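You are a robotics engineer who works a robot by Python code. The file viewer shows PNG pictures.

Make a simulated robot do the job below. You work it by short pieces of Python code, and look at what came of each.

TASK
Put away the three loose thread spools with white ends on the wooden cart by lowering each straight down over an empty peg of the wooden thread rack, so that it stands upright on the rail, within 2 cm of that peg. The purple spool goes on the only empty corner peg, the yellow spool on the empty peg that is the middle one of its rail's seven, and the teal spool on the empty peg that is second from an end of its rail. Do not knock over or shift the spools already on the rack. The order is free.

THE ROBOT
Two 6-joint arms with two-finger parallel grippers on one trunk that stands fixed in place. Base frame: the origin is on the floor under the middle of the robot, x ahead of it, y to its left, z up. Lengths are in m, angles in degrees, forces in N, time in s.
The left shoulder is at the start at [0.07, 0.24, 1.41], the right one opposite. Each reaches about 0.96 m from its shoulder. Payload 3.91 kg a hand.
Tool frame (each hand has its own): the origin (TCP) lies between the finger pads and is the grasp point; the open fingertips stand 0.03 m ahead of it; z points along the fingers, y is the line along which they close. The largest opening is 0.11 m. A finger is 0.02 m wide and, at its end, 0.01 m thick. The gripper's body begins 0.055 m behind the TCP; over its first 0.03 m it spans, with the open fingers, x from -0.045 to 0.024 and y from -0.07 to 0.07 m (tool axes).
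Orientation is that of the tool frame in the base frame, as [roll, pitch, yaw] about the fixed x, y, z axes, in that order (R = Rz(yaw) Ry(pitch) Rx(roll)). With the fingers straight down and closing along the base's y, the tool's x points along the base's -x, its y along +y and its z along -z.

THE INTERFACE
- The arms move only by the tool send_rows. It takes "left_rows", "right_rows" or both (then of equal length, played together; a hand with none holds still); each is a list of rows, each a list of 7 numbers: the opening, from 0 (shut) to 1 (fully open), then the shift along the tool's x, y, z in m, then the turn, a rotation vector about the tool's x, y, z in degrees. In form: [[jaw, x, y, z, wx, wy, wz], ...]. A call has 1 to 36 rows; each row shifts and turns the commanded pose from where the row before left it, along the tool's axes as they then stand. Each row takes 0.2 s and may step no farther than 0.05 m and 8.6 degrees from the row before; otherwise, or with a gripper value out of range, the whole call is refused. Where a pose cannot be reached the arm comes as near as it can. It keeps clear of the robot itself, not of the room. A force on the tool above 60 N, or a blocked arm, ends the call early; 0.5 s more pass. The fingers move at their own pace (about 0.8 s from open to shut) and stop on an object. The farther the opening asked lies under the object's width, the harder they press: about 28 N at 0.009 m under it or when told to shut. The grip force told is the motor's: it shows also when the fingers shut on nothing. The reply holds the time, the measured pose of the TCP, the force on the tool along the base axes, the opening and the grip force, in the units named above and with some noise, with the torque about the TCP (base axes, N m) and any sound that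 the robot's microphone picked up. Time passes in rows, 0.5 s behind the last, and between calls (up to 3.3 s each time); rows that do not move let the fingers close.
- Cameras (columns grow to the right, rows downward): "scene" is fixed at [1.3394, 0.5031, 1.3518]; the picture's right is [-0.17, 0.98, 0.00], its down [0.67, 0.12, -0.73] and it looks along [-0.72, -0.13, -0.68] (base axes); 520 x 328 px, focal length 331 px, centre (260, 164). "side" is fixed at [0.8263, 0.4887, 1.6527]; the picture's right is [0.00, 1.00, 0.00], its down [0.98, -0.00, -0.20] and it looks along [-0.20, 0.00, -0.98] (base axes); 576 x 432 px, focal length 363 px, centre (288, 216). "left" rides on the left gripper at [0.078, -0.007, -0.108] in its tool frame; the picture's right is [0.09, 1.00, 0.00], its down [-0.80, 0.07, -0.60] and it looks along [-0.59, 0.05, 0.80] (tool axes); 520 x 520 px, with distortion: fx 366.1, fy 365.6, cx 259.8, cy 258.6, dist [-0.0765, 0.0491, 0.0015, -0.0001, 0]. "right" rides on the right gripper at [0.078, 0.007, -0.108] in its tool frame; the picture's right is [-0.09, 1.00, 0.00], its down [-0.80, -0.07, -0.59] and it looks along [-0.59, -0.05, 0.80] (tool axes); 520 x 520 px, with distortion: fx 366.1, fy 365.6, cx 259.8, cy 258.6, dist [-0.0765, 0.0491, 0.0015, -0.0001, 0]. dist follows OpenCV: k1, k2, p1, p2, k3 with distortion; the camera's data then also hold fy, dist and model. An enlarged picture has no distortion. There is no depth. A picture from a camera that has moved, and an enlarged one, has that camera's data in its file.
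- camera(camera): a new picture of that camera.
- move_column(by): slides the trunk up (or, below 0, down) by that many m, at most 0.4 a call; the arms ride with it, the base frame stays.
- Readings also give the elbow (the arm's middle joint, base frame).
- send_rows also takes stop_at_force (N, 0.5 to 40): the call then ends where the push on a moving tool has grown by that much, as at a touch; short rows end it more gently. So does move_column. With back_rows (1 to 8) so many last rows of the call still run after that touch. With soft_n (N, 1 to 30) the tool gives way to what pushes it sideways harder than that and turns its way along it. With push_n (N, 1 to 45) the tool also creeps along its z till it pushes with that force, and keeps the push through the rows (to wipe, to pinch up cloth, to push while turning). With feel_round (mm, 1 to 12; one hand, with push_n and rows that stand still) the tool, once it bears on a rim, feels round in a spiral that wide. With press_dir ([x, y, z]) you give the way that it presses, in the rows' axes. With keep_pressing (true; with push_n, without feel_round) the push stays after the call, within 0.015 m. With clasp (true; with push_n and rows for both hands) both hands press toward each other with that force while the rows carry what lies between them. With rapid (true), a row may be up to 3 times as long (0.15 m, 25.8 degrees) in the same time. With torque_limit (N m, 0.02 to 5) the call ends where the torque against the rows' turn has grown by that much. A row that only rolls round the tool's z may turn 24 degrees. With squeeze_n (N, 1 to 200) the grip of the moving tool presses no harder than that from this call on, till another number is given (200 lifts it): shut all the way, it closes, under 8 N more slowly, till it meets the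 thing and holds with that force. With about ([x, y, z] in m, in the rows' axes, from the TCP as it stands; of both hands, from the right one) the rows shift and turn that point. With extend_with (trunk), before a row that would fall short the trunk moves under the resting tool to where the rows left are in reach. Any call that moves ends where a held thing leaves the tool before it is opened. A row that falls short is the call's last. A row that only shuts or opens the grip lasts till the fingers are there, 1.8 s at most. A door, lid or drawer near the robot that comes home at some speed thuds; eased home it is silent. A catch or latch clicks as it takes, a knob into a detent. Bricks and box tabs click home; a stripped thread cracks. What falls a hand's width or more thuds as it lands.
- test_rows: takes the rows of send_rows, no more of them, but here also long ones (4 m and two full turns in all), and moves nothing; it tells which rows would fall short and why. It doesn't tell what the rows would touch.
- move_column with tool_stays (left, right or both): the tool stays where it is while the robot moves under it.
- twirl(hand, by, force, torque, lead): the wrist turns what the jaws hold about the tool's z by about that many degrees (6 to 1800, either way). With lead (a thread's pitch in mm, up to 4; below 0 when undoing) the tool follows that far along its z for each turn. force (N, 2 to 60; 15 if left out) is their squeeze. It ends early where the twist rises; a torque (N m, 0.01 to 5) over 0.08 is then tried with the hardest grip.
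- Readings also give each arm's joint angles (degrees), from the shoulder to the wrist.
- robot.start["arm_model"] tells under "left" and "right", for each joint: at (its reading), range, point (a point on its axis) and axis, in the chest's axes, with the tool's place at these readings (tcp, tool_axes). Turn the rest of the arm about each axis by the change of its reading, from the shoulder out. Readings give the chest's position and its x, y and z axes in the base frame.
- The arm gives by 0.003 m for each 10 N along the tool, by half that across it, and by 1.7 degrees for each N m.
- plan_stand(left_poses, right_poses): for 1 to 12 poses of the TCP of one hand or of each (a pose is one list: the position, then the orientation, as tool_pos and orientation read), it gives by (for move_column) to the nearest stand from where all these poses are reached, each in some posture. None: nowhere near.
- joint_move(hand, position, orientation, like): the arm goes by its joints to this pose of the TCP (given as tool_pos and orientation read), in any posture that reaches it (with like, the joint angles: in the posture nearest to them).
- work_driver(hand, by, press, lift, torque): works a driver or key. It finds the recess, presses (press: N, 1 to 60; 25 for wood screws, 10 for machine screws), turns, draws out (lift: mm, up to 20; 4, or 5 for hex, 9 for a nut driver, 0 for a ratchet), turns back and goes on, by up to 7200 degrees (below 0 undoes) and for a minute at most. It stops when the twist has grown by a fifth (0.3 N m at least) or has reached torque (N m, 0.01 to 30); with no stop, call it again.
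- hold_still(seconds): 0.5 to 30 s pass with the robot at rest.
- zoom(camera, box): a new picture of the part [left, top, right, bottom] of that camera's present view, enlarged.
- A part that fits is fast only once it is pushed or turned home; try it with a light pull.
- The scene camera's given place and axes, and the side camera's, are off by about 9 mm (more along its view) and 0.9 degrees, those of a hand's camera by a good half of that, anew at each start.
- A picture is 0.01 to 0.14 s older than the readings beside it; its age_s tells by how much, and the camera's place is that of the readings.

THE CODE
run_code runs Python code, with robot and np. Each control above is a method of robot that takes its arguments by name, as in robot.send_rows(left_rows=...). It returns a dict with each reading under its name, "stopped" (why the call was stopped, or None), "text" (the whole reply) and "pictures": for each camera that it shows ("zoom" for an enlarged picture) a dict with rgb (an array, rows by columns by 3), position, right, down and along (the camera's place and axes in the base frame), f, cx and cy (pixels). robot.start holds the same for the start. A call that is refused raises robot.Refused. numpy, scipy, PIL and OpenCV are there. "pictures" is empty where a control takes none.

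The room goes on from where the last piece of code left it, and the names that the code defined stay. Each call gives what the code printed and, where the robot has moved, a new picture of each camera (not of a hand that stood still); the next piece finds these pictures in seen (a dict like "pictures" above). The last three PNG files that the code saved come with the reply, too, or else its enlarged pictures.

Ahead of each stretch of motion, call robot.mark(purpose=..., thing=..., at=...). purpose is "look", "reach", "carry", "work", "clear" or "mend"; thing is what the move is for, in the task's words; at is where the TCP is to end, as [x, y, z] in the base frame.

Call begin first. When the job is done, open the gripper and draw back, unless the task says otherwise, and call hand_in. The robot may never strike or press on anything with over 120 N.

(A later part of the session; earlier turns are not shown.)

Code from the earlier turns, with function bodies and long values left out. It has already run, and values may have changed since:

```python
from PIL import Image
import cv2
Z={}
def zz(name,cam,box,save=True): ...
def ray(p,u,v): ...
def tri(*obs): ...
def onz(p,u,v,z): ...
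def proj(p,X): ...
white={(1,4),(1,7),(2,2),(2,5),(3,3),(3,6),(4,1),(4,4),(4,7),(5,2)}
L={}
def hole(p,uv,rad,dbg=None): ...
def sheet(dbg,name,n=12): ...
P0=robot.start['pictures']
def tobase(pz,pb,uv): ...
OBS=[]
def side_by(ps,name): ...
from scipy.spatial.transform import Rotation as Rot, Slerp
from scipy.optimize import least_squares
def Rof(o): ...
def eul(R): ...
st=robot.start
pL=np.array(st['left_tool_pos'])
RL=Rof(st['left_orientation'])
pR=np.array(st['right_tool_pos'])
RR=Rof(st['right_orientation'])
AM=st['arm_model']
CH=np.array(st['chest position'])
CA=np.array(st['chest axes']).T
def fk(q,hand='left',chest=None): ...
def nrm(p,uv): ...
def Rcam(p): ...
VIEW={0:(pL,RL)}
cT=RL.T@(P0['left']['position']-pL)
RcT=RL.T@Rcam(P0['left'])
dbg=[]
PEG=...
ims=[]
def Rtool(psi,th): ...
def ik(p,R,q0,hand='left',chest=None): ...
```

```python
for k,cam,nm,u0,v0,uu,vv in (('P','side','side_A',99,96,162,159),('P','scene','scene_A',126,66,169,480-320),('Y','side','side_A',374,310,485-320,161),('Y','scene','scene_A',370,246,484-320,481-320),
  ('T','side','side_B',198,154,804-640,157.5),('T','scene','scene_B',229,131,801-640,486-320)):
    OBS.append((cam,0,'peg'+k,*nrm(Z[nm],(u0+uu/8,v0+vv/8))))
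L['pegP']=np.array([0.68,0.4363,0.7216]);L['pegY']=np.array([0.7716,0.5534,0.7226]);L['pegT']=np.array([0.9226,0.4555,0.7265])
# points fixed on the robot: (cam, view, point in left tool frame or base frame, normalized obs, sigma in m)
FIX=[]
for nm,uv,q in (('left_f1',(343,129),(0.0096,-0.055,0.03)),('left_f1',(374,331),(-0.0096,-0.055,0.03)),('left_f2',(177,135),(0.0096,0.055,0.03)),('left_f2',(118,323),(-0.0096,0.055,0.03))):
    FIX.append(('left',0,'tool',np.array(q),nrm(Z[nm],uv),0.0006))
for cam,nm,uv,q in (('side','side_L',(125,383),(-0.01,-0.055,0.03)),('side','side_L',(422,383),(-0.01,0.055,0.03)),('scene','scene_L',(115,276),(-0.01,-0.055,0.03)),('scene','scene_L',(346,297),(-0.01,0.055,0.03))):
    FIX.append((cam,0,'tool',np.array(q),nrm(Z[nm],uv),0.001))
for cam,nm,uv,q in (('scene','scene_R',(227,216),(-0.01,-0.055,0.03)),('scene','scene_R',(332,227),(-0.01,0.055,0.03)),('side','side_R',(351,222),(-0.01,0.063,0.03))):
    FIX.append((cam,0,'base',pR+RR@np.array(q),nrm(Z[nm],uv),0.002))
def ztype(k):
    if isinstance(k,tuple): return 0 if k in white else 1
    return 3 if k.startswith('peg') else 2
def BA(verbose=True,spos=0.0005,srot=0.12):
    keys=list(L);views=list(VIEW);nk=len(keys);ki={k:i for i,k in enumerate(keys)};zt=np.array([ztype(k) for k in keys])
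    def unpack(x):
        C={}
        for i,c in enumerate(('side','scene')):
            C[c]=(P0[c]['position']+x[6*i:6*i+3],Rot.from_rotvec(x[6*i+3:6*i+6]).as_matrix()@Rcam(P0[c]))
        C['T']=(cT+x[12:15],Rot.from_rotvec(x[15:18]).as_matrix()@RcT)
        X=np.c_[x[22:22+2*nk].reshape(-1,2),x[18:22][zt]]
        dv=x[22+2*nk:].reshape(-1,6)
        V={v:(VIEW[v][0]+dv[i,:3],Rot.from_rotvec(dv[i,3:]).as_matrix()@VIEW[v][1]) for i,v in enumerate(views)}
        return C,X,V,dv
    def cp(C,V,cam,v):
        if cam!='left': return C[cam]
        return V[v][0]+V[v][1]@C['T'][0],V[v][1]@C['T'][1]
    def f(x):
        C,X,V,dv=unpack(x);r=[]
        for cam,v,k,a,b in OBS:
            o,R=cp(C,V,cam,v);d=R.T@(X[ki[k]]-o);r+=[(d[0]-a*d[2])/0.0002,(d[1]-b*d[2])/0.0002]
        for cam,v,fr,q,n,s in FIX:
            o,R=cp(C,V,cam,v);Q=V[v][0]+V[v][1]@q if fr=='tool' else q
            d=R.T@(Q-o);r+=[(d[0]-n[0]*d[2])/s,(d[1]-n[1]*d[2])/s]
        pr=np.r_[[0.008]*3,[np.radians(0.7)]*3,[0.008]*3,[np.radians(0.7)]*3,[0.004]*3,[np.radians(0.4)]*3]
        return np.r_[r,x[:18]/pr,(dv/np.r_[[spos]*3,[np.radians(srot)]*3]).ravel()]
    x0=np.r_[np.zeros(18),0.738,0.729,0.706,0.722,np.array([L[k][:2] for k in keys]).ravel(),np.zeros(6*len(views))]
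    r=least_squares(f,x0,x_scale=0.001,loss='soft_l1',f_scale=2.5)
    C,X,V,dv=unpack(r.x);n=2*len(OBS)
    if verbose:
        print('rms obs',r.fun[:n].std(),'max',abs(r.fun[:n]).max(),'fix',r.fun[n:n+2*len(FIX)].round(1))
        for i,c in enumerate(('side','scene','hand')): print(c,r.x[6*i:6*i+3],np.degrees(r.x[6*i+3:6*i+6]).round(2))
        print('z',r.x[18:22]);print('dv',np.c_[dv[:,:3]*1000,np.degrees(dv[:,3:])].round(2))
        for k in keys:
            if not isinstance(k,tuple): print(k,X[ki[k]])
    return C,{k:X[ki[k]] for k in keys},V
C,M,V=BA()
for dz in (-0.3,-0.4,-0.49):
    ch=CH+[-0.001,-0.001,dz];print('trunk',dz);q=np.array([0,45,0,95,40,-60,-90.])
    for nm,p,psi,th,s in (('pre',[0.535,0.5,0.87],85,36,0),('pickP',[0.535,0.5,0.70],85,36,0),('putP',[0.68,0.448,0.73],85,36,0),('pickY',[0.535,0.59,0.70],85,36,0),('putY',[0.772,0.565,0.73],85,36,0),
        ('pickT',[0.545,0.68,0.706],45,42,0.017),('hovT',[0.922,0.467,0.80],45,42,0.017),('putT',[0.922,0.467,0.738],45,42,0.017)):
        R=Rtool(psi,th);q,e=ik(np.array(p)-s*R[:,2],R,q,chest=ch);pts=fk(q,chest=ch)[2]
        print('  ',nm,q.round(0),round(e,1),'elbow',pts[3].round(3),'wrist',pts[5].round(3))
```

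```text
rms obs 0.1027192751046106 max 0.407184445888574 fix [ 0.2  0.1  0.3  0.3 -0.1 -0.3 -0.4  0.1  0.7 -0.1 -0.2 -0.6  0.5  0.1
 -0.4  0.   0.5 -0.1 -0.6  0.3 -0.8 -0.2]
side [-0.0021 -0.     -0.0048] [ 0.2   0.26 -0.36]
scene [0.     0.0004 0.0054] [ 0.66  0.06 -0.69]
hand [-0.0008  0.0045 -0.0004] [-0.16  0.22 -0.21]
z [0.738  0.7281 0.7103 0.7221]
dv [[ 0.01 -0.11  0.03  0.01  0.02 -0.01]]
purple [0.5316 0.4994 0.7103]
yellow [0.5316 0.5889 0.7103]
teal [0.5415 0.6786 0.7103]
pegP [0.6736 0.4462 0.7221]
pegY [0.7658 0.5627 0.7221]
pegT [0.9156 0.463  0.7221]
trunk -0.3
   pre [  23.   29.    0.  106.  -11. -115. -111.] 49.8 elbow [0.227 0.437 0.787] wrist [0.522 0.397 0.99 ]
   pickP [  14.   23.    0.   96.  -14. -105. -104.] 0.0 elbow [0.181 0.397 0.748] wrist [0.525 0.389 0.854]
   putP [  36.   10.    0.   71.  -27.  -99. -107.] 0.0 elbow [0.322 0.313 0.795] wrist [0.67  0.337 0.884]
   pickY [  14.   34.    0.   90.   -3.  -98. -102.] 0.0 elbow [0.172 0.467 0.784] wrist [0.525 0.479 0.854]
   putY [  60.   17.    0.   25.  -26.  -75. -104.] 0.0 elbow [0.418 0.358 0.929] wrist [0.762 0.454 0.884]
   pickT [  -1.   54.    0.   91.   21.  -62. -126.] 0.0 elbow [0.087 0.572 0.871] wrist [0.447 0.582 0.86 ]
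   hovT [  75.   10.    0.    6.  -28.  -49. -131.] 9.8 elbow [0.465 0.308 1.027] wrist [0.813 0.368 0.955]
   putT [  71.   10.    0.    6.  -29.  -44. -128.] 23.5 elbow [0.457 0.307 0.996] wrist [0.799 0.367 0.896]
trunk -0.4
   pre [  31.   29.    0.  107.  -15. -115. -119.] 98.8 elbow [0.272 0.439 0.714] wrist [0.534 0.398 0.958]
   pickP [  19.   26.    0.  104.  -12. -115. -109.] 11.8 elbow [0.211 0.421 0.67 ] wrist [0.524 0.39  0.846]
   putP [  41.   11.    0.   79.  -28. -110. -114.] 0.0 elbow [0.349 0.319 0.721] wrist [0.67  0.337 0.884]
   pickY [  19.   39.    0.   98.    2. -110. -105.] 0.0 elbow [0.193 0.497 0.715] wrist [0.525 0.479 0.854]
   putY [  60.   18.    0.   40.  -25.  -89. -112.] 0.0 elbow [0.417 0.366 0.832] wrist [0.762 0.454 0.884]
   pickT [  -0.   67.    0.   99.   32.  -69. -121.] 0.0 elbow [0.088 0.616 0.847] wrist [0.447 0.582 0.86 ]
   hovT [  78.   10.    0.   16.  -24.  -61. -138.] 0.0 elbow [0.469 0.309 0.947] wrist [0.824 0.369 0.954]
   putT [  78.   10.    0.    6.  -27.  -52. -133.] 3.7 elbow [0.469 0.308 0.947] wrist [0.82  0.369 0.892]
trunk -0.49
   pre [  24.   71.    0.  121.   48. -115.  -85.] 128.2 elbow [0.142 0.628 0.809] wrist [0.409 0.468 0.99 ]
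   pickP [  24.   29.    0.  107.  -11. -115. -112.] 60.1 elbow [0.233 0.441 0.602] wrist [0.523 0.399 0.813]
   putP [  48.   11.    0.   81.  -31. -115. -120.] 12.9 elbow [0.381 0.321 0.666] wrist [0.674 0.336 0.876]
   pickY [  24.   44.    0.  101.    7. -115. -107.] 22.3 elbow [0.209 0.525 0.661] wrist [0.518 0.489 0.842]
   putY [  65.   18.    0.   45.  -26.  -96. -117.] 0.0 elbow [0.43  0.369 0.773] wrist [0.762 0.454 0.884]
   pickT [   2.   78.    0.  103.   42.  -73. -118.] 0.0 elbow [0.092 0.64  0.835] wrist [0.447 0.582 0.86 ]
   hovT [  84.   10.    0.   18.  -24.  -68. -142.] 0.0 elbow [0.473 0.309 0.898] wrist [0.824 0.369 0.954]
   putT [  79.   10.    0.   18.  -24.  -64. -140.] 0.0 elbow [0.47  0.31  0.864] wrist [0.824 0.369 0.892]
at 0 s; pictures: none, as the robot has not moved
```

```python
def fixcam(p,cam):
    """picture dict with calibrated pose"""
    q=dict(p)
    if cam=='left':
        Rt=Rcam(p)@RcT.T;pt=np.array(p['position'])-Rt@cT
        o=pt+Rt@C['T'][0];R=Rt@C['T'][1]
    else: o,R=C[cam]
    q.update(position=o,right=R[:,0],down=R[:,1],along=R[:,2]);return q
def circ(c,r,n=40): t=np.linspace(0,2*np.pi,n,endpoint=False);return np.array(c)+np.c_[r*np.cos(t),r*np.sin(t),0*t]
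def overlay(p,sets,s=2):
    im=cv2.resize(p['rgb'],None,fx=s,fy=s,interpolation=cv2.INTER_CUBIC).copy()
    for pts,col in sets:
        for uv in np.atleast_2d(proj(p,pts)):
            if abs(uv).max()<5000: cv2.circle(im,(int(uv[0]*s),int(uv[1]*s)),1,col,-1)
    return im
sets=[]
for k in ('purple','yellow','teal'):
    sets+=[(circ(M[k],0.0145),(255,0,0)),(circ(M[k]-[0,0,0.05],0.0145),(0,255,0)),(circ(M[k],0.0035,12),(255,0,0))]
Image.fromarray(overlay(fixcam(Z['scene_sp'],'scene'),sets)).save('o1.png')
Image.fromarray(overlay(fixcam(Z['left_sp'],'left'),sets)[250:700]).save('o2.png')
ks=[k for k in M if isinstance(k,tuple)];A=np.array([[1,k[0],k[1]] for k in ks]);G=np.linalg.lstsq(A,np.array([M[k][:2] for k in ks]),rcond=None)[0]
print(G,np.degrees(np.arctan2(G[2,1],G[2,0])),np.linalg.norm(G[1:],axis=1),abs(A@G-np.array([M[k][:2] for k in ks])).max())
for k,g in (('pegP',(1,1,1)),('pegY',(1,2,4)),('pegT',(1,4,2))): print(k,M[k],np.array(g)@G)
def rows_from(p0,R0,poses):
    rows=[];p,R=np.array(p0),R0
    for j,pn,Rn in poses:
        rows.append([float(j),*map(float,R.T@(pn-p)),*map(float,Rot.from_matrix(R.T@Rn).as_rotvec(degrees=True))]);p,R=pn,Rn
    return rows
def ease(n):
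    t=np.arange(1,n+1)/n;return 0.35*t+0.65*(3*t*t-2*t**3)
def line(p0,R0,p1,R1,n,j0,j1):
    sl=Slerp([0,1],Rot.from_matrix([R0,R1]))
    return [(j0+(j1-j0)*s,np.array(p0)+(np.array(p1)-p0)*s,sl(min(s,1)).as_matrix()) for s in ease(n)]
PSI=np.degrees(np.arctan2(G[2,1],G[2,0]));RG=Rtool(PSI,36)
tgt=np.r_[M['purple'][:2],0.93]
lr=rows_from(pL,RL,line(pL,RL,tgt,RG,17,1,0.55))
rr=rows_from(pR,RR,line(pR,RR,[0.64,-0.01,pR[2]],RR,17,1,1))
print(np.linalg.norm(np.array(lr)[:,4:],axis=1).max())
print(robot.test_rows(left_rows=lr,right_rows=rr)['text'])
```

```text
[[ 0.59    0.4129]
 [ 0.0792 -0.0083]
 [ 0.0044  0.0416]] 84.01452427548818 [0.0797 0.0418] 6.895515097582461e-05
pegP [0.6736 0.4462 0.7221] [0.6736 0.4462]
pegY [0.7658 0.5627 0.7221] [0.7659 0.5627]
pegT [0.9156 0.463  0.7221] [0.9156 0.4629]
7.859007443078396
right hand would fall short: row 3, 4, 5, 6, 7, 8, 9, 10, 11, 12, 13, 14, 15, 16 (row 3: the arm would meet the robot's body; short by 0.004 m and 0.0 degrees; no clear posture reaches the last pose from here; it does with the tool turned by [30.0, 0.0, 0.0] degrees about the base axes; with extend_with the robot looks for a place from which the rows are in reach)
at 0 s; pictures: scene, side, o1.png, o2.png
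```

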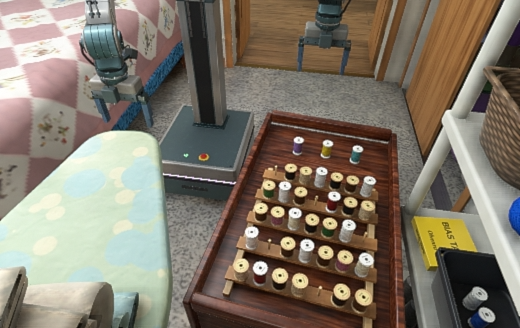

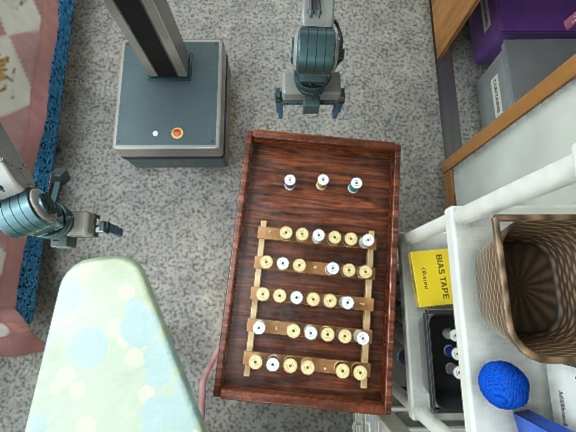

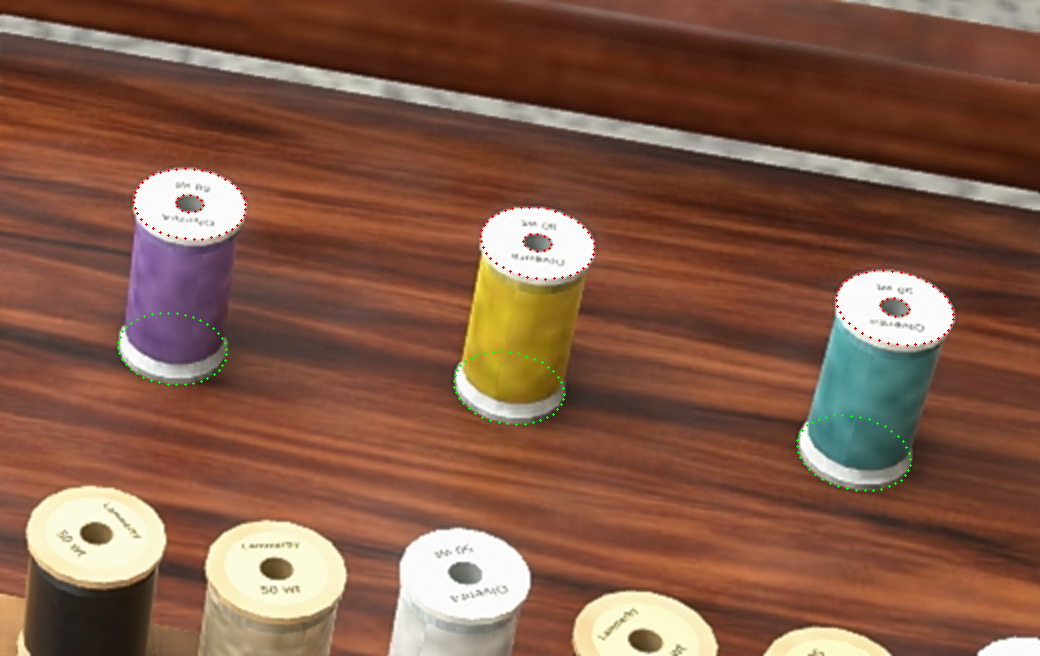

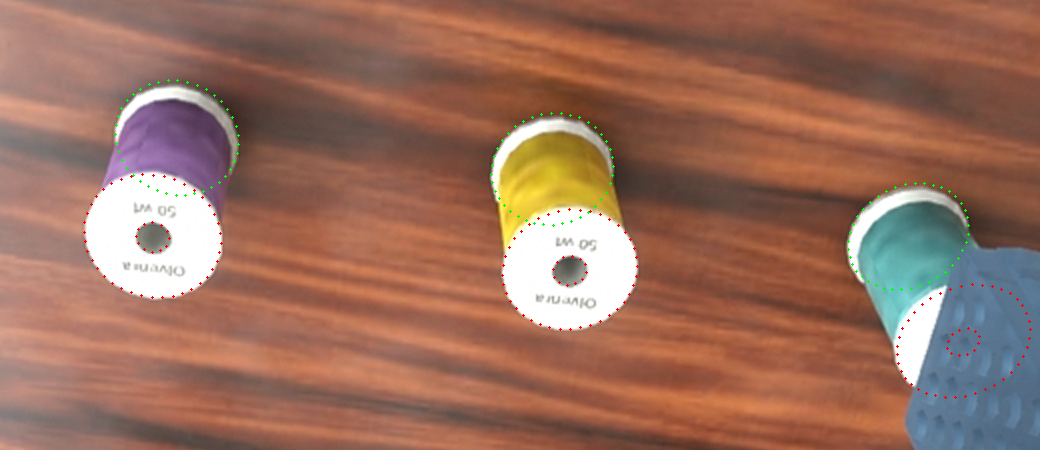

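```python
for t in ([0.66,-0.03,0.863],[0.65,-0.06,0.863],[0.64,-0.09,0.863],[0.65,-0.02,0.81]):
    rr=rows_from(pR,RR,line(pR,RR,t,RR,17,1,1))
    q,e=ik(np.array(t),RR,st['right_joint angles']+np.array([0,0,0,30,0,0,0]),'right')
    print(t,q.round(0),fk(q,'right')[2][3],robot.test_rows(left_rows=lr,right_rows=rr)['text'][:200])
sd=fixcam(P0['side'],'side');sc=fixcam(P0['scene'],'scene')
for z in (0.3,0.4,0.5,0.6,0.7):
    print(z,onz(sd,58,60,z),onz(sd,45,150,z),onz(sd,22,270,z),'|',onz(sc,178,45,z),onz(sc,140,85,z))
```

```text
[0.66, -0.03, 0.863] [ 36. -18.   0.  48. -15. -85.  12.] [ 0.3129 -0.1107  1.1052] right hand would fall short: row 3, 4, 5, 6, 7, 8, 9, 10, 11, 12, 13, 14, 15, 16 (row 3: the arm would meet the robot's body; short by 0.004 m and 0.0 degrees; no clear posture reaches the last pose f
[0.65, -0.06, 0.863] [ 32. -16.   0.  54. -14. -88.  10.] [ 0.2973 -0.124   1.0883] right hand would fall short: row 3, 4, 5, 6, 7, 8, 9, 10, 11, 12, 13, 14, 15, 16, 17 (row 3: the arm would meet the robot's body; short by 0.006 m and 0.0 degrees; no clear posture reaches the last po
[0.64, -0.09, 0.863] [ 30. -14.   0.  59. -12. -90.   7.] [ 0.2838 -0.139   1.0743] right hand would fall short: row 2, 3, 4, 5, 6, 7, 8, 9, 10, 11, 12, 13, 14, 15, 16, 17 (row 2: the arm would meet the robot's body; short by 0.004 m and 0.0 degrees; another posture of the arm reache
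[0.65, -0.02, 0.81] [ 37. -18.   0.  37. -15. -75.  15.] [ 0.3198 -0.1128  1.11  ] right hand would fall short: row 4, 5, 6, 7, 8, 9, 10, 11, 12, 13, 14, 15, 16 (row 4: the arm would meet the robot's body; short by 0.004 m and 0.0 degrees; no clear posture reaches the last pose from
0.3 [-0.1209 -0.4553  0.3   ] [ 0.2756 -0.4584  0.3   ] [ 0.7429 -0.4828  0.3   ] | [-0.949  -0.4852  0.3   ] [-0.3468 -0.5164  0.3   ]
0.4 [-0.0508 -0.3853  0.4   ] [ 0.3163 -0.3881  0.4   ] [ 0.749  -0.4107  0.4   ] | [-0.7325 -0.3917  0.4   ] [-0.1873 -0.4199  0.4   ]
0.5 [ 0.0194 -0.3152  0.5   ] [ 0.357  -0.3179  0.5   ] [ 0.755  -0.3386  0.5   ] | [-0.5161 -0.2982  0.5   ] [-0.0278 -0.3234  0.5   ]
0.6 [ 0.0895 -0.2452  0.6   ] [ 0.3977 -0.2476  0.6   ] [ 0.761  -0.2665  0.6   ] | [-0.2996 -0.2047  0.6   ] [ 0.1317 -0.227   0.6   ]
0.7 [ 0.1596 -0.1752  0.7   ] [ 0.4384 -0.1773  0.7   ] [ 0.7671 -0.1945  0.7   ] | [-0.0832 -0.1111  0.7   ] [ 0.2912 -0.1305  0.7   ]
at 0 s; pictures: scene, side
```

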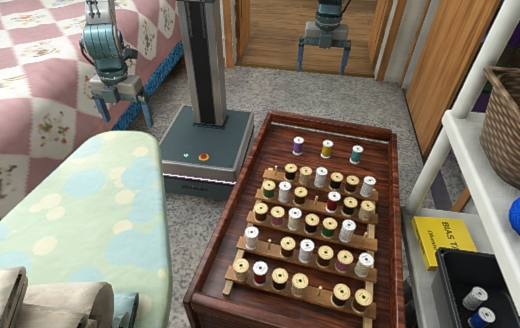

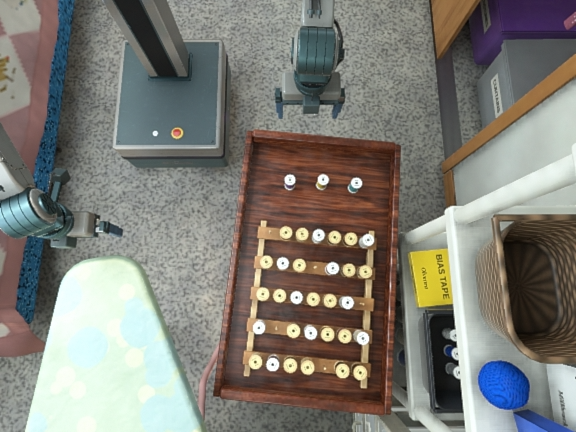

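```python
qR0=np.array(st['right_joint angles'],float);w0=fk(qR0,'right')[2][5]
def rpath(q1,q2,q4,n=17):
    out=[]
    for s in ease(n):
        q=qR0.copy();q[1]+=(q2-qR0[1])*(1-(1-s)**1.5);q[0]+=(q1-qR0[0])*s**1.5;q[3]+=(q4-qR0[3])*s
        out.append((1,pR+fk(q,'right')[2][5]-w0,RR))
    return out
for c in ((40,-12,30),(38,-9,38),(36,-6,45)):
    ps=rpath(*c);rr=rows_from(pR,RR,ps)
    print(c,ps[-1][1],robot.test_rows(left_rows=lr,right_rows=rr)['text'][:200])
```

```text
(40, -12, 30) [ 0.6723 -0.0857  0.7871] every row is in reach
(38, -9, 38) [ 0.6796 -0.1274  0.8076] every row is in reach
(36, -6, 45) [ 0.6797 -0.1669  0.825 ] every row is in reach
at 0 s; pictures: scene, side
```

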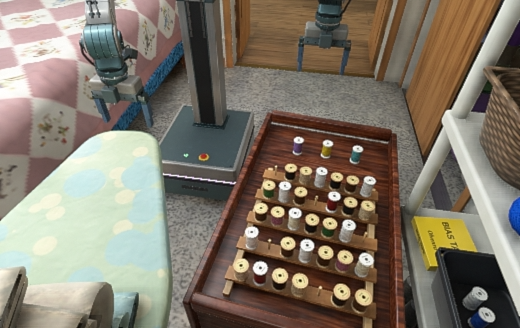

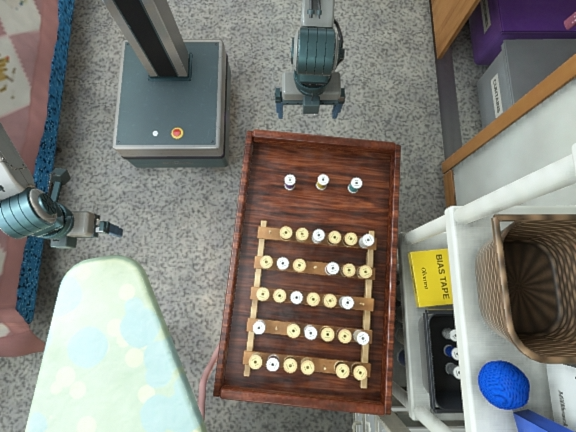

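```python
def rpath(q1,q2,q4,n=17):
    out=[]
    for s in ease(n):
        q=qR0.copy();q[1]+=(q2-qR0[1])*(1-(1-s)**1.5);q[0]+=(q1-qR0[0])*s**1.4;q[3]+=(q4-qR0[3])*s**2
        out.append((1,pR+fk(q,'right')[2][5]-w0,RR))
    return out
ps=rpath(38,-10.5,30);rr=rows_from(pR,RR,ps)
print(ps[-1][1],max(p[1][0] for p in ps))
t=robot.test_rows(left_rows=lr,right_rows=rr)['text'];print(t)
def show(r):
    global cur
    cur=r
    print('stopped:',r['stopped'],'| t',r['t'],'pos',r['left_tool_pos'],'ori',r['left_orientation'],'F',r['left_contact_force'],'w',r['left_gripper_width'],'gf',r['left_gripper_force'],'q',r['left_joint angles'],'chest',r['chest position'],'R',r['right_tool_pos'],r['right_contact_force'])
    ex=[l for l in r['text'].split('\n') if not l.startswith(('left_','right_','t:','chest','trunk travel'))]
    if ex: print('   ',ex)
    return r
def pose(r=None):
    r=r or cur;return np.array(r['left_tool_pos']),Rof(r['left_orientation'])
if t.startswith('every') and max(p[1][0] for p in ps)<0.705:
    robot.mark(purpose='reach',thing='purple spool',at=[float(M['purple'][0]),float(M['purple'][1]),0.704])
    show(robot.send_rows(left_rows=lr,right_rows=rr))
    print(eul(RG))
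```

```text
[ 0.6592 -0.1045  0.7635] 0.6955585316070287
every row is in reach
stopped: None | t 4.6 pos [0.5293, 0.4981, 0.9312] ori [180.0, -36.3, 84.0] F [0.8, -0.3, 0.8] w 0.062 gf 0.1 q [10.3, 20.1, 0.0, 91.1, -16.2, -95.7, -101.0] chest [0.0027, 0.0007, 1.4089] R [0.6569, -0.106, 0.7656] [0.3, -0.6, 0.0]
    ["left joints allow a turn about the tool's z of: [70.0, -270.0]", "right joints allow a turn about the tool's z of: [160.0, -180.0]"]
[180.     -36.      84.0145]
at 5 s; pictures: scene, right, left, side
```

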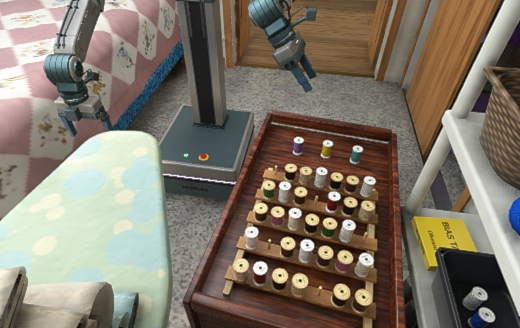

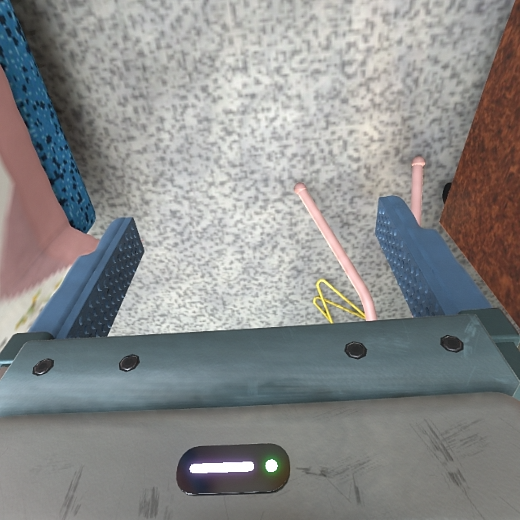

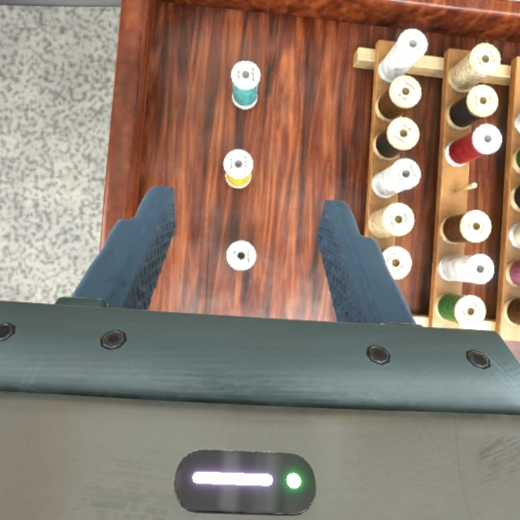

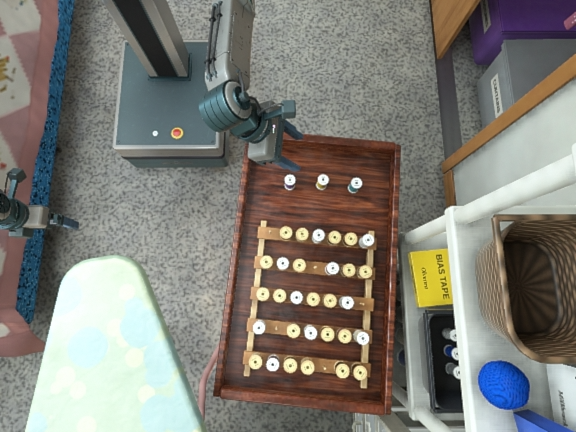

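```python
p,R=pose();print(R.T@(seen['left']['position']-p));print(R.T@Rcam(seen['left']))
def toolpose(pic):
    Rt=Rcam(pic)@RcT.T;return np.array(pic['position'])-Rt@cT,Rt
def zoom_at(cam,X,half=None):
    base=fixcam(seen[cam] if cam in seen else P0[cam],cam) if cam!='left' else fixcam(robot.camera(camera='left')['pictures']['left'],'left')
    H,W=base['rgb'].shape[:2];u,v=proj(base,X)
    hw=half or W/12;hh=hw*H/W
    u=np.clip(u,hw,W-hw);v=np.clip(v,hh,H-hh)
    return robot.zoom(camera=cam,box=[int(round(x)) for x in (u-hw,v-hh,u+hw,v+hh)])['pictures']['zoom']
def addview(v,keys,name='holes.png'):
    dbg=[];poses=[]
    for k in keys:
        z=zoom_at('left',M[k],55);f=fixcam(z,'left');uv=proj(f,M[k]);dep=(M[k]-f['position'])@f['along']
        rad=0.0035*z['f']/dep;h=hole(z,uv,rad,dbg);poses.append(toolpose(z))
        if h and 0.7<h[1]/rad<1.2:
            OBS.append(('left',v,k,*nrm(z,h[0])));print(k,((h[0]-uv)/z['f']*dep*1000).round(2),round(h[1]/rad,2))
        else: print('miss',k)
    VIEW[v]=(np.mean([p[0] for p in poses],0),poses[0][1]);print(VIEW[v][0],np.std([p[0] for p in poses],0),eul(poses[0][1]))
    sheet(dbg,name)
addview(1,['purple','yellow','teal',(1,2),(1,3),(1,4),(1,5),(1,6),(1,7),(2,1),(2,2),(2,3),(2,5),(2,6),(2,7)])
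C,M,V=BA()
```

```text
[ 0.0764 -0.0068 -0.1079]
[[ 0.0908 -0.8001 -0.593 ]
 [ 0.9959  0.074   0.0526]
 [ 0.0018 -0.5953  0.8035]]
purple [-2.54  2.41] 1.08
yellow [-2.67  3.17] 1.05
teal [-3.07  3.94] 1.08
(1, 2) [-3.26  1.9 ] 1.08
(1, 3) [-3.51  2.18] 1.09
(1, 4) [-3.82  2.55] 1.06
(1, 5) [-4.04  2.97] 1.08
(1, 6) [-4.29  3.44] 1.08
(1, 7) [-4.6  4. ] 1.07
(2, 1) [-3.57  1.44] 1.05
(2, 2) [-3.96  1.66] 1.05
(2, 3) [-4.21  1.96] 1.07
(2, 5) [-4.89  2.68] 1.07
(2, 6) [-5.18  3.25] 1.08
(2, 7) [-5.5   3.81] 1.07
[0.5295 0.4961 0.9309] [0. 0. 0.] [-179.9948  -36.3992   84.2668]
rms obs 0.11975816462395016 max 0.6600051900312182 fix [ 0.3  0.4  0.4  0.7 -0.3 -0.1 -0.5  0.3  0.7  0.5 -0.   0.2  0.6 -0.4
 -0.2 -0.3  0.4 -0.4 -0.7  0.1 -0.9  0.2]
side [-0.0032 -0.0001 -0.0057] [ 0.2   0.27 -0.3 ]
scene [-0.0009  0.0009  0.0044] [ 0.65  0.05 -0.63]
hand [-0.0015  0.0042 -0.0011] [-0.25  0.63 -0.22]
z [0.7364 0.7265 0.7087 0.7206]
dv [[-0.26 -0.51 -0.18 -0.06  0.05 -0.02]
 [ 0.3   0.33  0.27  0.02 -0.07 -0.04]]
purple [0.53   0.499  0.7087]
yellow [0.5299 0.5886 0.7087]
teal [0.5397 0.6783 0.7087]
pegP [0.6722 0.4459 0.7206]
pegY [0.7644 0.5626 0.7206]
pegT [0.9144 0.4629 0.7206]
at 5 s; pictures: holes.png
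```

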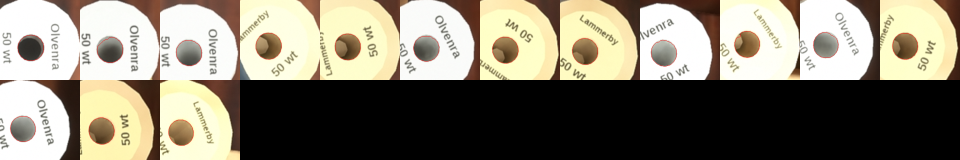

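```python
r=robot.camera(camera='left');print(r.keys());print(r['text'])
for i in range(3):
    r=robot.camera(camera='left');pp,Rr=toolpose(r['pictures']['left']);print(pp,eul(Rr))
print(toolpose(seen['left'])[0],eul(toolpose(seen['left'])[1]))
print(toolpose(cur['pictures']['left'])[0],eul(toolpose(cur['pictures']['left'])[1]))
print(cur['text'])
```

```text
dict_keys(['stopped', 'text', 'taken', 'pictures'])
taken
[0.5295 0.4961 0.9309] [-179.9948  -36.3992   84.2668]
[0.5295 0.4961 0.9309] [-179.9948  -36.3992   84.2668]
[0.5295 0.4961 0.9309] [-179.9948  -36.3992   84.2668]
[0.5295 0.4961 0.9309] [-179.9948  -36.3992   84.2668]
Traceback (most recent call last):
  File "code15", line 5, in <module>
    print(toolpose(cur['pictures']['left'])[0],eul(toolpose(cur['pictures']['left'])[1]))
                   ~~~~~~~~~~~~~~~^^^^^^^^
KeyError: 'left'
at 5 s; pictures: none, as the robot has not moved
```

```python
pic0=P0['left'];pic1=seen['left']
cT=np.array([0.0777,-0.0068,-0.108]);_s,_c=np.sin(np.radians(36.5)),np.cos(np.radians(36.5))
RcT=Rot.from_euler('z',-5,degrees=True).as_matrix()@np.array([[0,1,0],[-_c,0,-_s],[-_s,0,_c]]).T
VIEW[0]=toolpose(pic0);VIEW[1]=toolpose(pic1)
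for v in VIEW: print(VIEW[v][0],eul(VIEW[v][1]))
C,M,V=BA()
by=float(M['purple'][2]-0.006-0.9308);print(by)
assert -0.235<by<-0.22
show(robot.move_column(by=round(by,4)))
```

```text
[0.4369 0.5379 0.9256] [-179.9637   -0.0577  179.9944]
[0.5293 0.497  0.9304] [179.9458 -36.257   84.2595]
rms obs 0.10780486942598452 max 0.5083090284359326 fix [ 0.4  0.2  0.4  0.5 -0.4 -0.3 -0.6  0.1  0.6  0.4 -0.2  0.1  0.4 -0.2
 -0.5 -0.3  0.2 -0.6 -0.8 -0.2 -1.1  0.2]
side [-0.0031 -0.0002 -0.006 ] [ 0.22  0.28 -0.31]
scene [-0.0007  0.001   0.004 ] [ 0.65  0.05 -0.64]
hand [-0.0011  0.0039 -0.0003] [-0.29  0.6  -0.22]
z [0.7357 0.7258 0.708  0.7199]
dv [[-0.25 -0.23 -0.1  -0.05  0.05 -0.01]
 [ 0.27  0.03  0.25  0.01 -0.07 -0.04]]
purple [0.5298 0.4992 0.708 ]
yellow [0.5298 0.5888 0.708 ]
teal [0.5396 0.6786 0.708 ]
pegP [0.6721 0.446  0.7199]
pegY [0.7644 0.5628 0.7199]
pegT [0.9145 0.4631 0.7199]
-0.2288374450540943
stopped: None | t 7.8 pos [0.53, 0.4992, 0.7046] ori [180.0, -36.2, 84.0] F [-0.8, -0.7, 0.5] w 0.062 gf 0.1 q [10.4, 20.2, 0.0, 91.3, -16.0, -95.9, -101.1] chest [0.0041, 0.0002, 1.1815] R [0.6576, -0.1056, 0.5386] [-0.6, -0.1, 0.0]
at 8 s; pictures: scene, right, left, side
```

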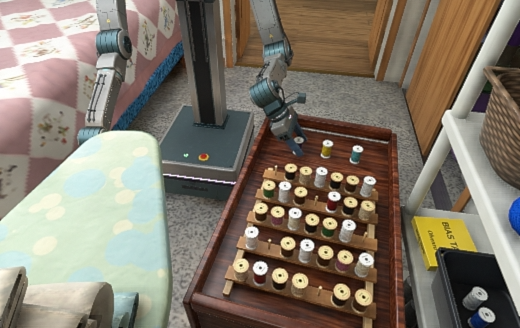

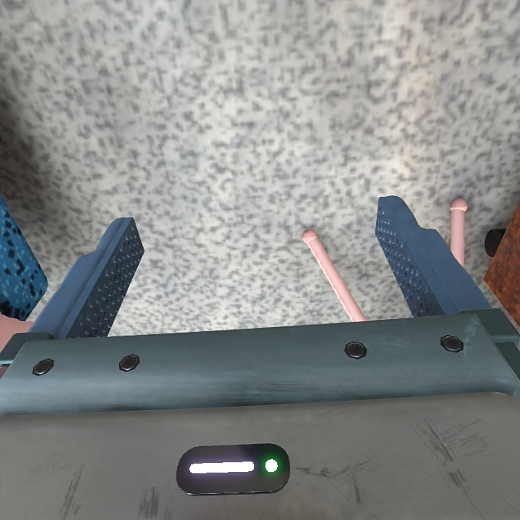

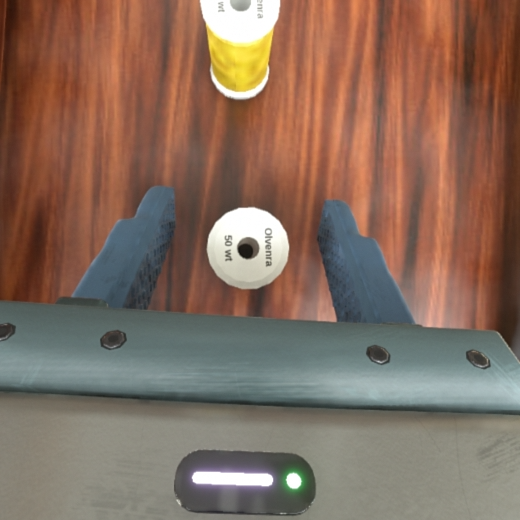

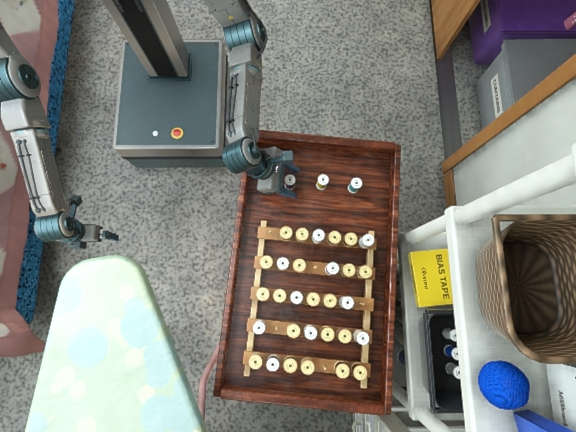

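```python
addview(2,['purple'])
C,M,V=BA()
print('tool',V[2][0],'spool in tool',V[2][1].T@(M['purple']-V[2][0]),'world diff',M['purple']-V[2][0])
zl=zoom_at('left',M['purple'],48);Z['P_pre']=zl
f=fixcam(zl,'left')
sets=[(circ(M['purple'],0.0145),(255,0,0)),(circ(M['purple'],0.0036,16),(255,0,0)),(circ(M['purple']-[0,0,0.049],0.0036,16),(0,255,0))]
Image.fromarray(overlay(f,sets)).save('o1.png')
side_by([zoom_at('side',M['purple']),zoom_at('scene',M['purple'])],'o2.png')
```

```text
purple [ 1.29 -2.17] 1.12
[0.5307 0.4993 0.7044] [0. 0. 0.] [179.9603 -36.3286  84.2241]
rms obs 0.151190586774944 max 0.7585697260410057 fix [ 0.5 -0.1  0.5  0.2 -0.2 -0.5 -0.5 -0.1  0.4  0.4 -0.5  0.   0.1 -0.1
 -0.8 -0.3  0.3 -0.7 -0.9 -0.3 -1.3 -0. ]
side [-0.0031 -0.0001 -0.0054] [ 0.25  0.24 -0.32]
scene [0.0001 0.0016 0.0046] [ 0.65  0.04 -0.64]
hand [-0.0014  0.0036 -0.0004] [-0.35  0.63 -0.26]
z [0.7358 0.7259 0.708  0.72  ]
dv [[-0.04  0.08 -0.04 -0.03  0.01  0.  ]
 [ 0.64  0.6   0.26  0.04 -0.05 -0.03]
 [-0.62 -1.16 -0.04  0.   -0.    0.  ]]
purple [0.5304 0.4999 0.708 ]
yellow [0.5303 0.5895 0.708 ]
teal [0.5401 0.6793 0.708 ]
pegP [0.6726 0.4466 0.72  ]
pegY [0.765  0.5634 0.72  ]
pegT [0.9151 0.4636 0.72  ]
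tool [0.5301 0.4981 0.7043] spool in tool [ 0.0036  0.0001 -0.0019] world diff [0.0003 0.0018 0.0037]
at 8 s; pictures: holes.png, o1.png, o2.png
```

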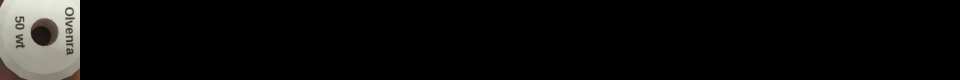

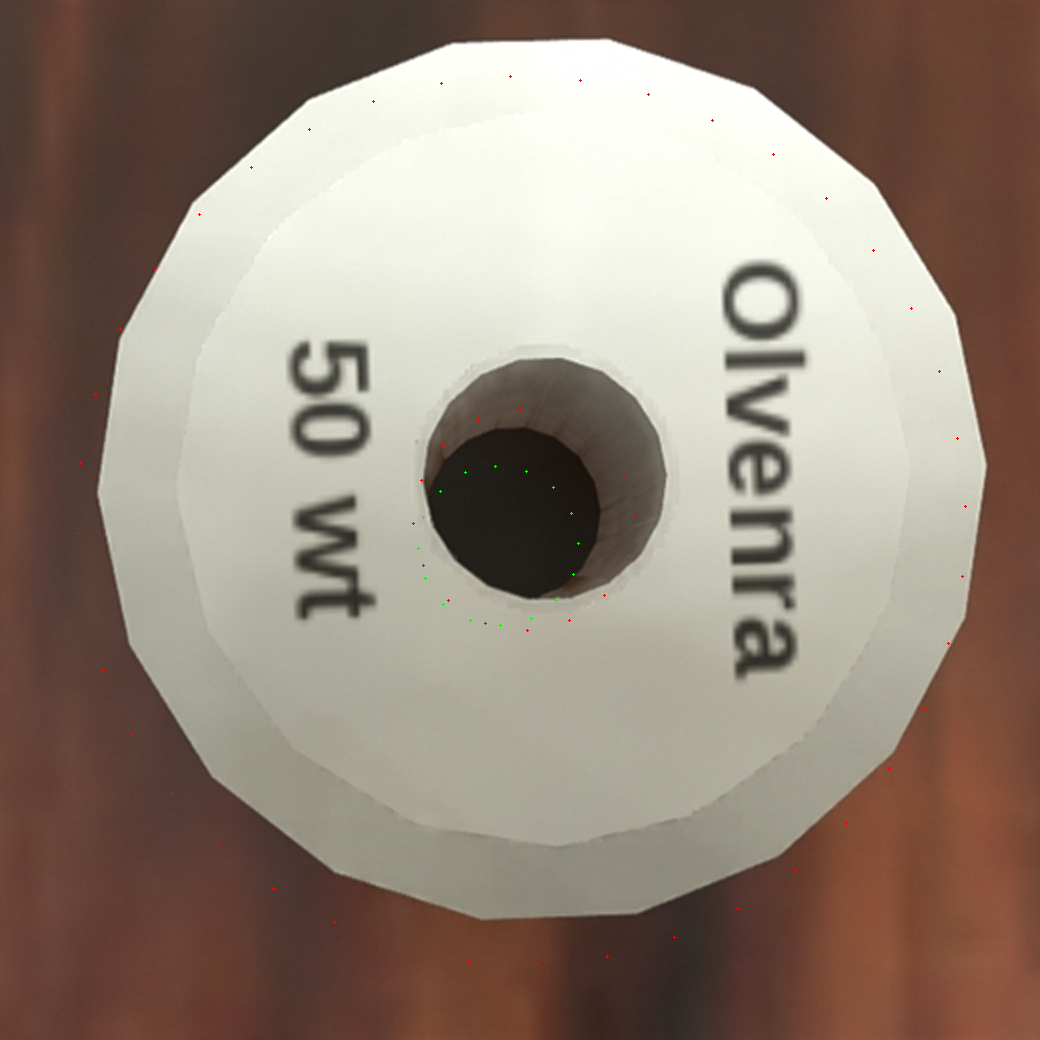

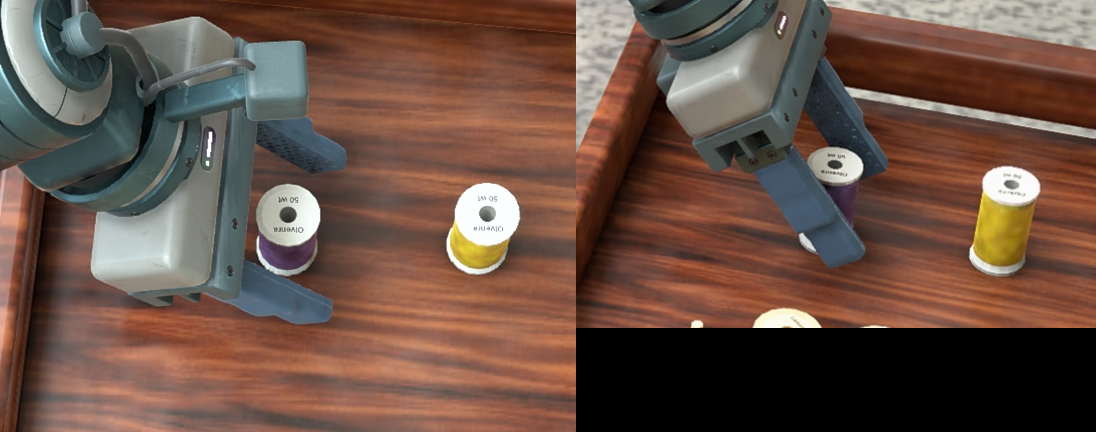

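```python
show(robot.send_rows(left_rows=[[0,0,0,0,0,0,0]],squeeze_n=20))
zl=zoom_at('left',M['purple'],52);Z['P_grip']=zl
Image.fromarray(cv2.resize(zl['rgb'],None,fx=2,fy=2,interpolation=cv2.INTER_CUBIC)).save('o1.png')
side_by([zoom_at('side',M['purple']),zoom_at('scene',M['purple'])],'o2.png')
print(toolpose(zl)[0],zl['f'],zl['cx'],zl['cy'],Z['P_pre']['f'],Z['P_pre']['cx'],Z['P_pre']['cy'])
```

```text
stopped: None | t 9.3 pos [0.5298, 0.4985, 0.7034] ori [180.0, -36.0, 84.1] F [-0.5, 0.3, 0.5] w 0.0281 gf 18.6 q [10.3, 20.3, 0.0, 91.1, -15.8, -95.9, -101.1] chest [0.0039, -0.0001, 1.1818] R [0.6575, -0.1052, 0.5384] [-1.0, 0.5, -0.5]
    ["left joints allow a turn about the tool's z of: [70.0, -270.0]"]
[0.53   0.4978 0.7034] 1819.4 319.1 313.3 1972.3 334.7 295.9
at 9 s; pictures: scene, left, side, o1.png, o2.png
```

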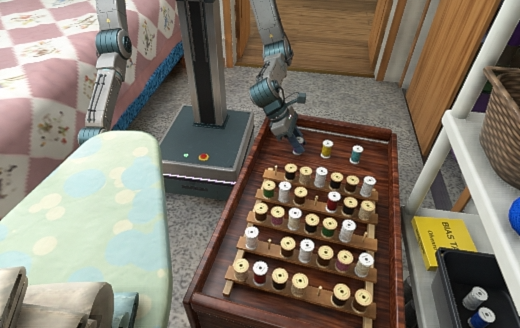

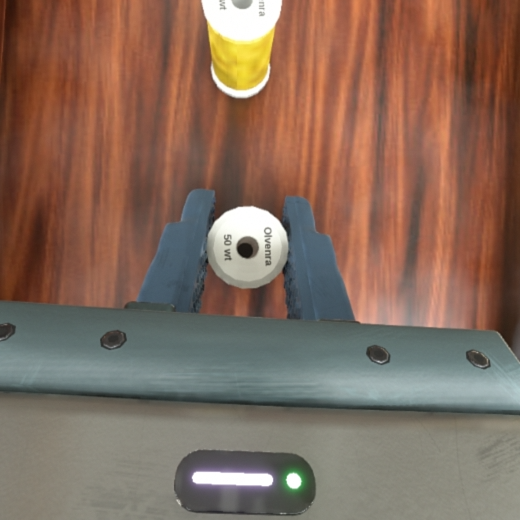

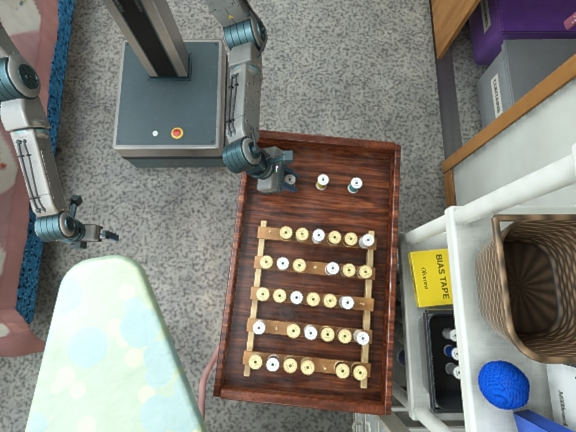

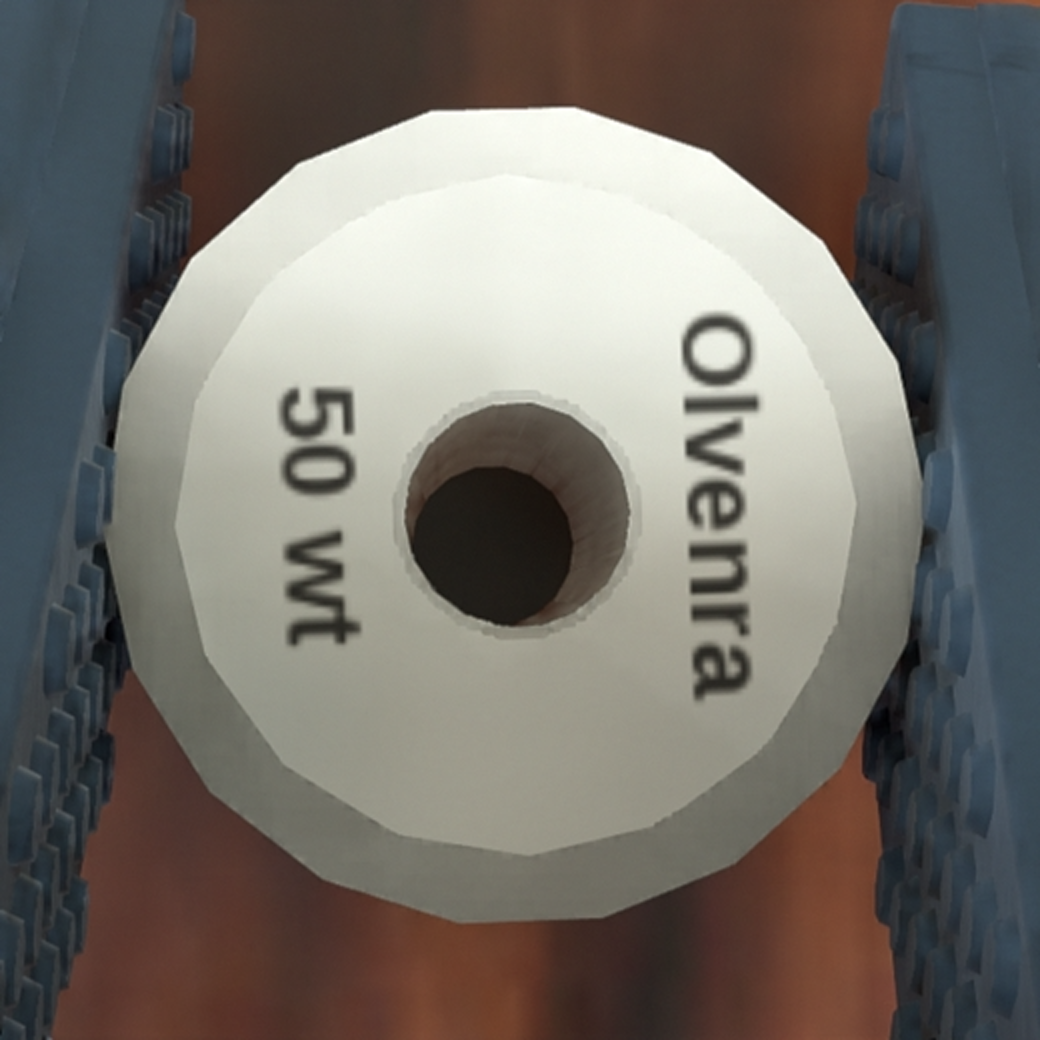

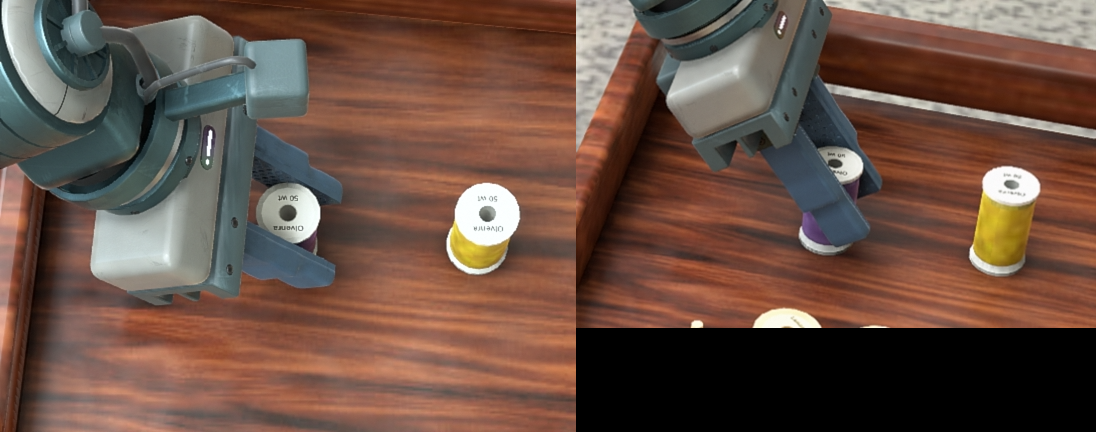

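```python
Rc=Rof([180,0,180])@RL.T@RG;print(eul(Rc))
def bez(ctrl,n):
    ctrl=np.array(ctrl,float);from math import comb
    m=len(ctrl)-1;t=np.linspace(0,1,400)
    P=sum(comb(m,i)*(t**i*(1-t)**(m-i))[:,None]*ctrl[i] for i in range(m+1))
    s=np.r_[0,np.cumsum(np.linalg.norm(np.diff(P,axis=0),axis=1))]
    return np.array([np.interp(ease(n)*s[-1],s,P[:,k]) for k in range(3)]).T
d=M['pegP']-M['purple']+[0.0003,0,0.049+0.006];print(d)
pts=bez([[0,0,0],[0,0,0.08],[0.02,-0.008,0.10],[d[0],d[1],0.11],d],11);print(pts)
rows=rows_from(np.zeros(3),Rc,[(0,p,Rc) for p in pts])
t=robot.test_rows(left_rows=rows)['text'];print(t);assert t.startswith('every')
robot.mark(purpose='carry',thing='purple spool',at=[0.6725,0.445,0.7315])
show(robot.send_rows(left_rows=rows))
def look(peg,top):
    zl=robot.zoom(camera='left',box=[203,203,291,291])['pictures']['zoom']
    Image.fromarray(cv2.resize(zl['rgb'][130:390,130:390],None,fx=3,fy=3,interpolation=cv2.INTER_CUBIC)).save('o1.png')
    a,b=zoom_at('side',(peg+top)/2),zoom_at('scene',(peg+top)/2-[0,0,0.01]);side_by([a,b],'o2.png');return zl,a,b
zl,za,zb=look(M['pegP'],M['pegP']+[0,0,0.055])
```

```text
[179.7667 -36.1201  84.1517]
[ 0.1426 -0.0533  0.0669]
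[[ 0.0002 -0.0001  0.0106]
 [ 0.0013 -0.0005  0.027 ]
 [ 0.0057 -0.0022  0.0475]
 [ 0.0173 -0.0066  0.0683]
 [ 0.0373 -0.0141  0.0834]
 [ 0.0613 -0.0231  0.0915]
 [ 0.0859 -0.0322  0.0942]
 [ 0.1087 -0.0407  0.0926]
 [ 0.1276 -0.0477  0.0868]
 [ 0.1397 -0.0522  0.0769]
 [ 0.1426 -0.0533  0.0669]]
every row is in reach
stopped: None | t 12.0 pos [0.6735, 0.4462, 0.7695] ori [180.0, -36.0, 84.1] F [0.4, 0.1, -0.3] w 0.0274 gf 17.3 q [32.9, 10.0, 0.0, 71.9, -27.2, -96.7, -106.0] chest [0.0057, 0.0012, 1.1812] R [0.6577, -0.1056, 0.537] [0.4, -0.3, -0.3]
    ["left joints allow a turn about the tool's z of: [60.0, -270.0]"]
at 12 s; pictures: scene, left, side, o1.png, o2.png
```

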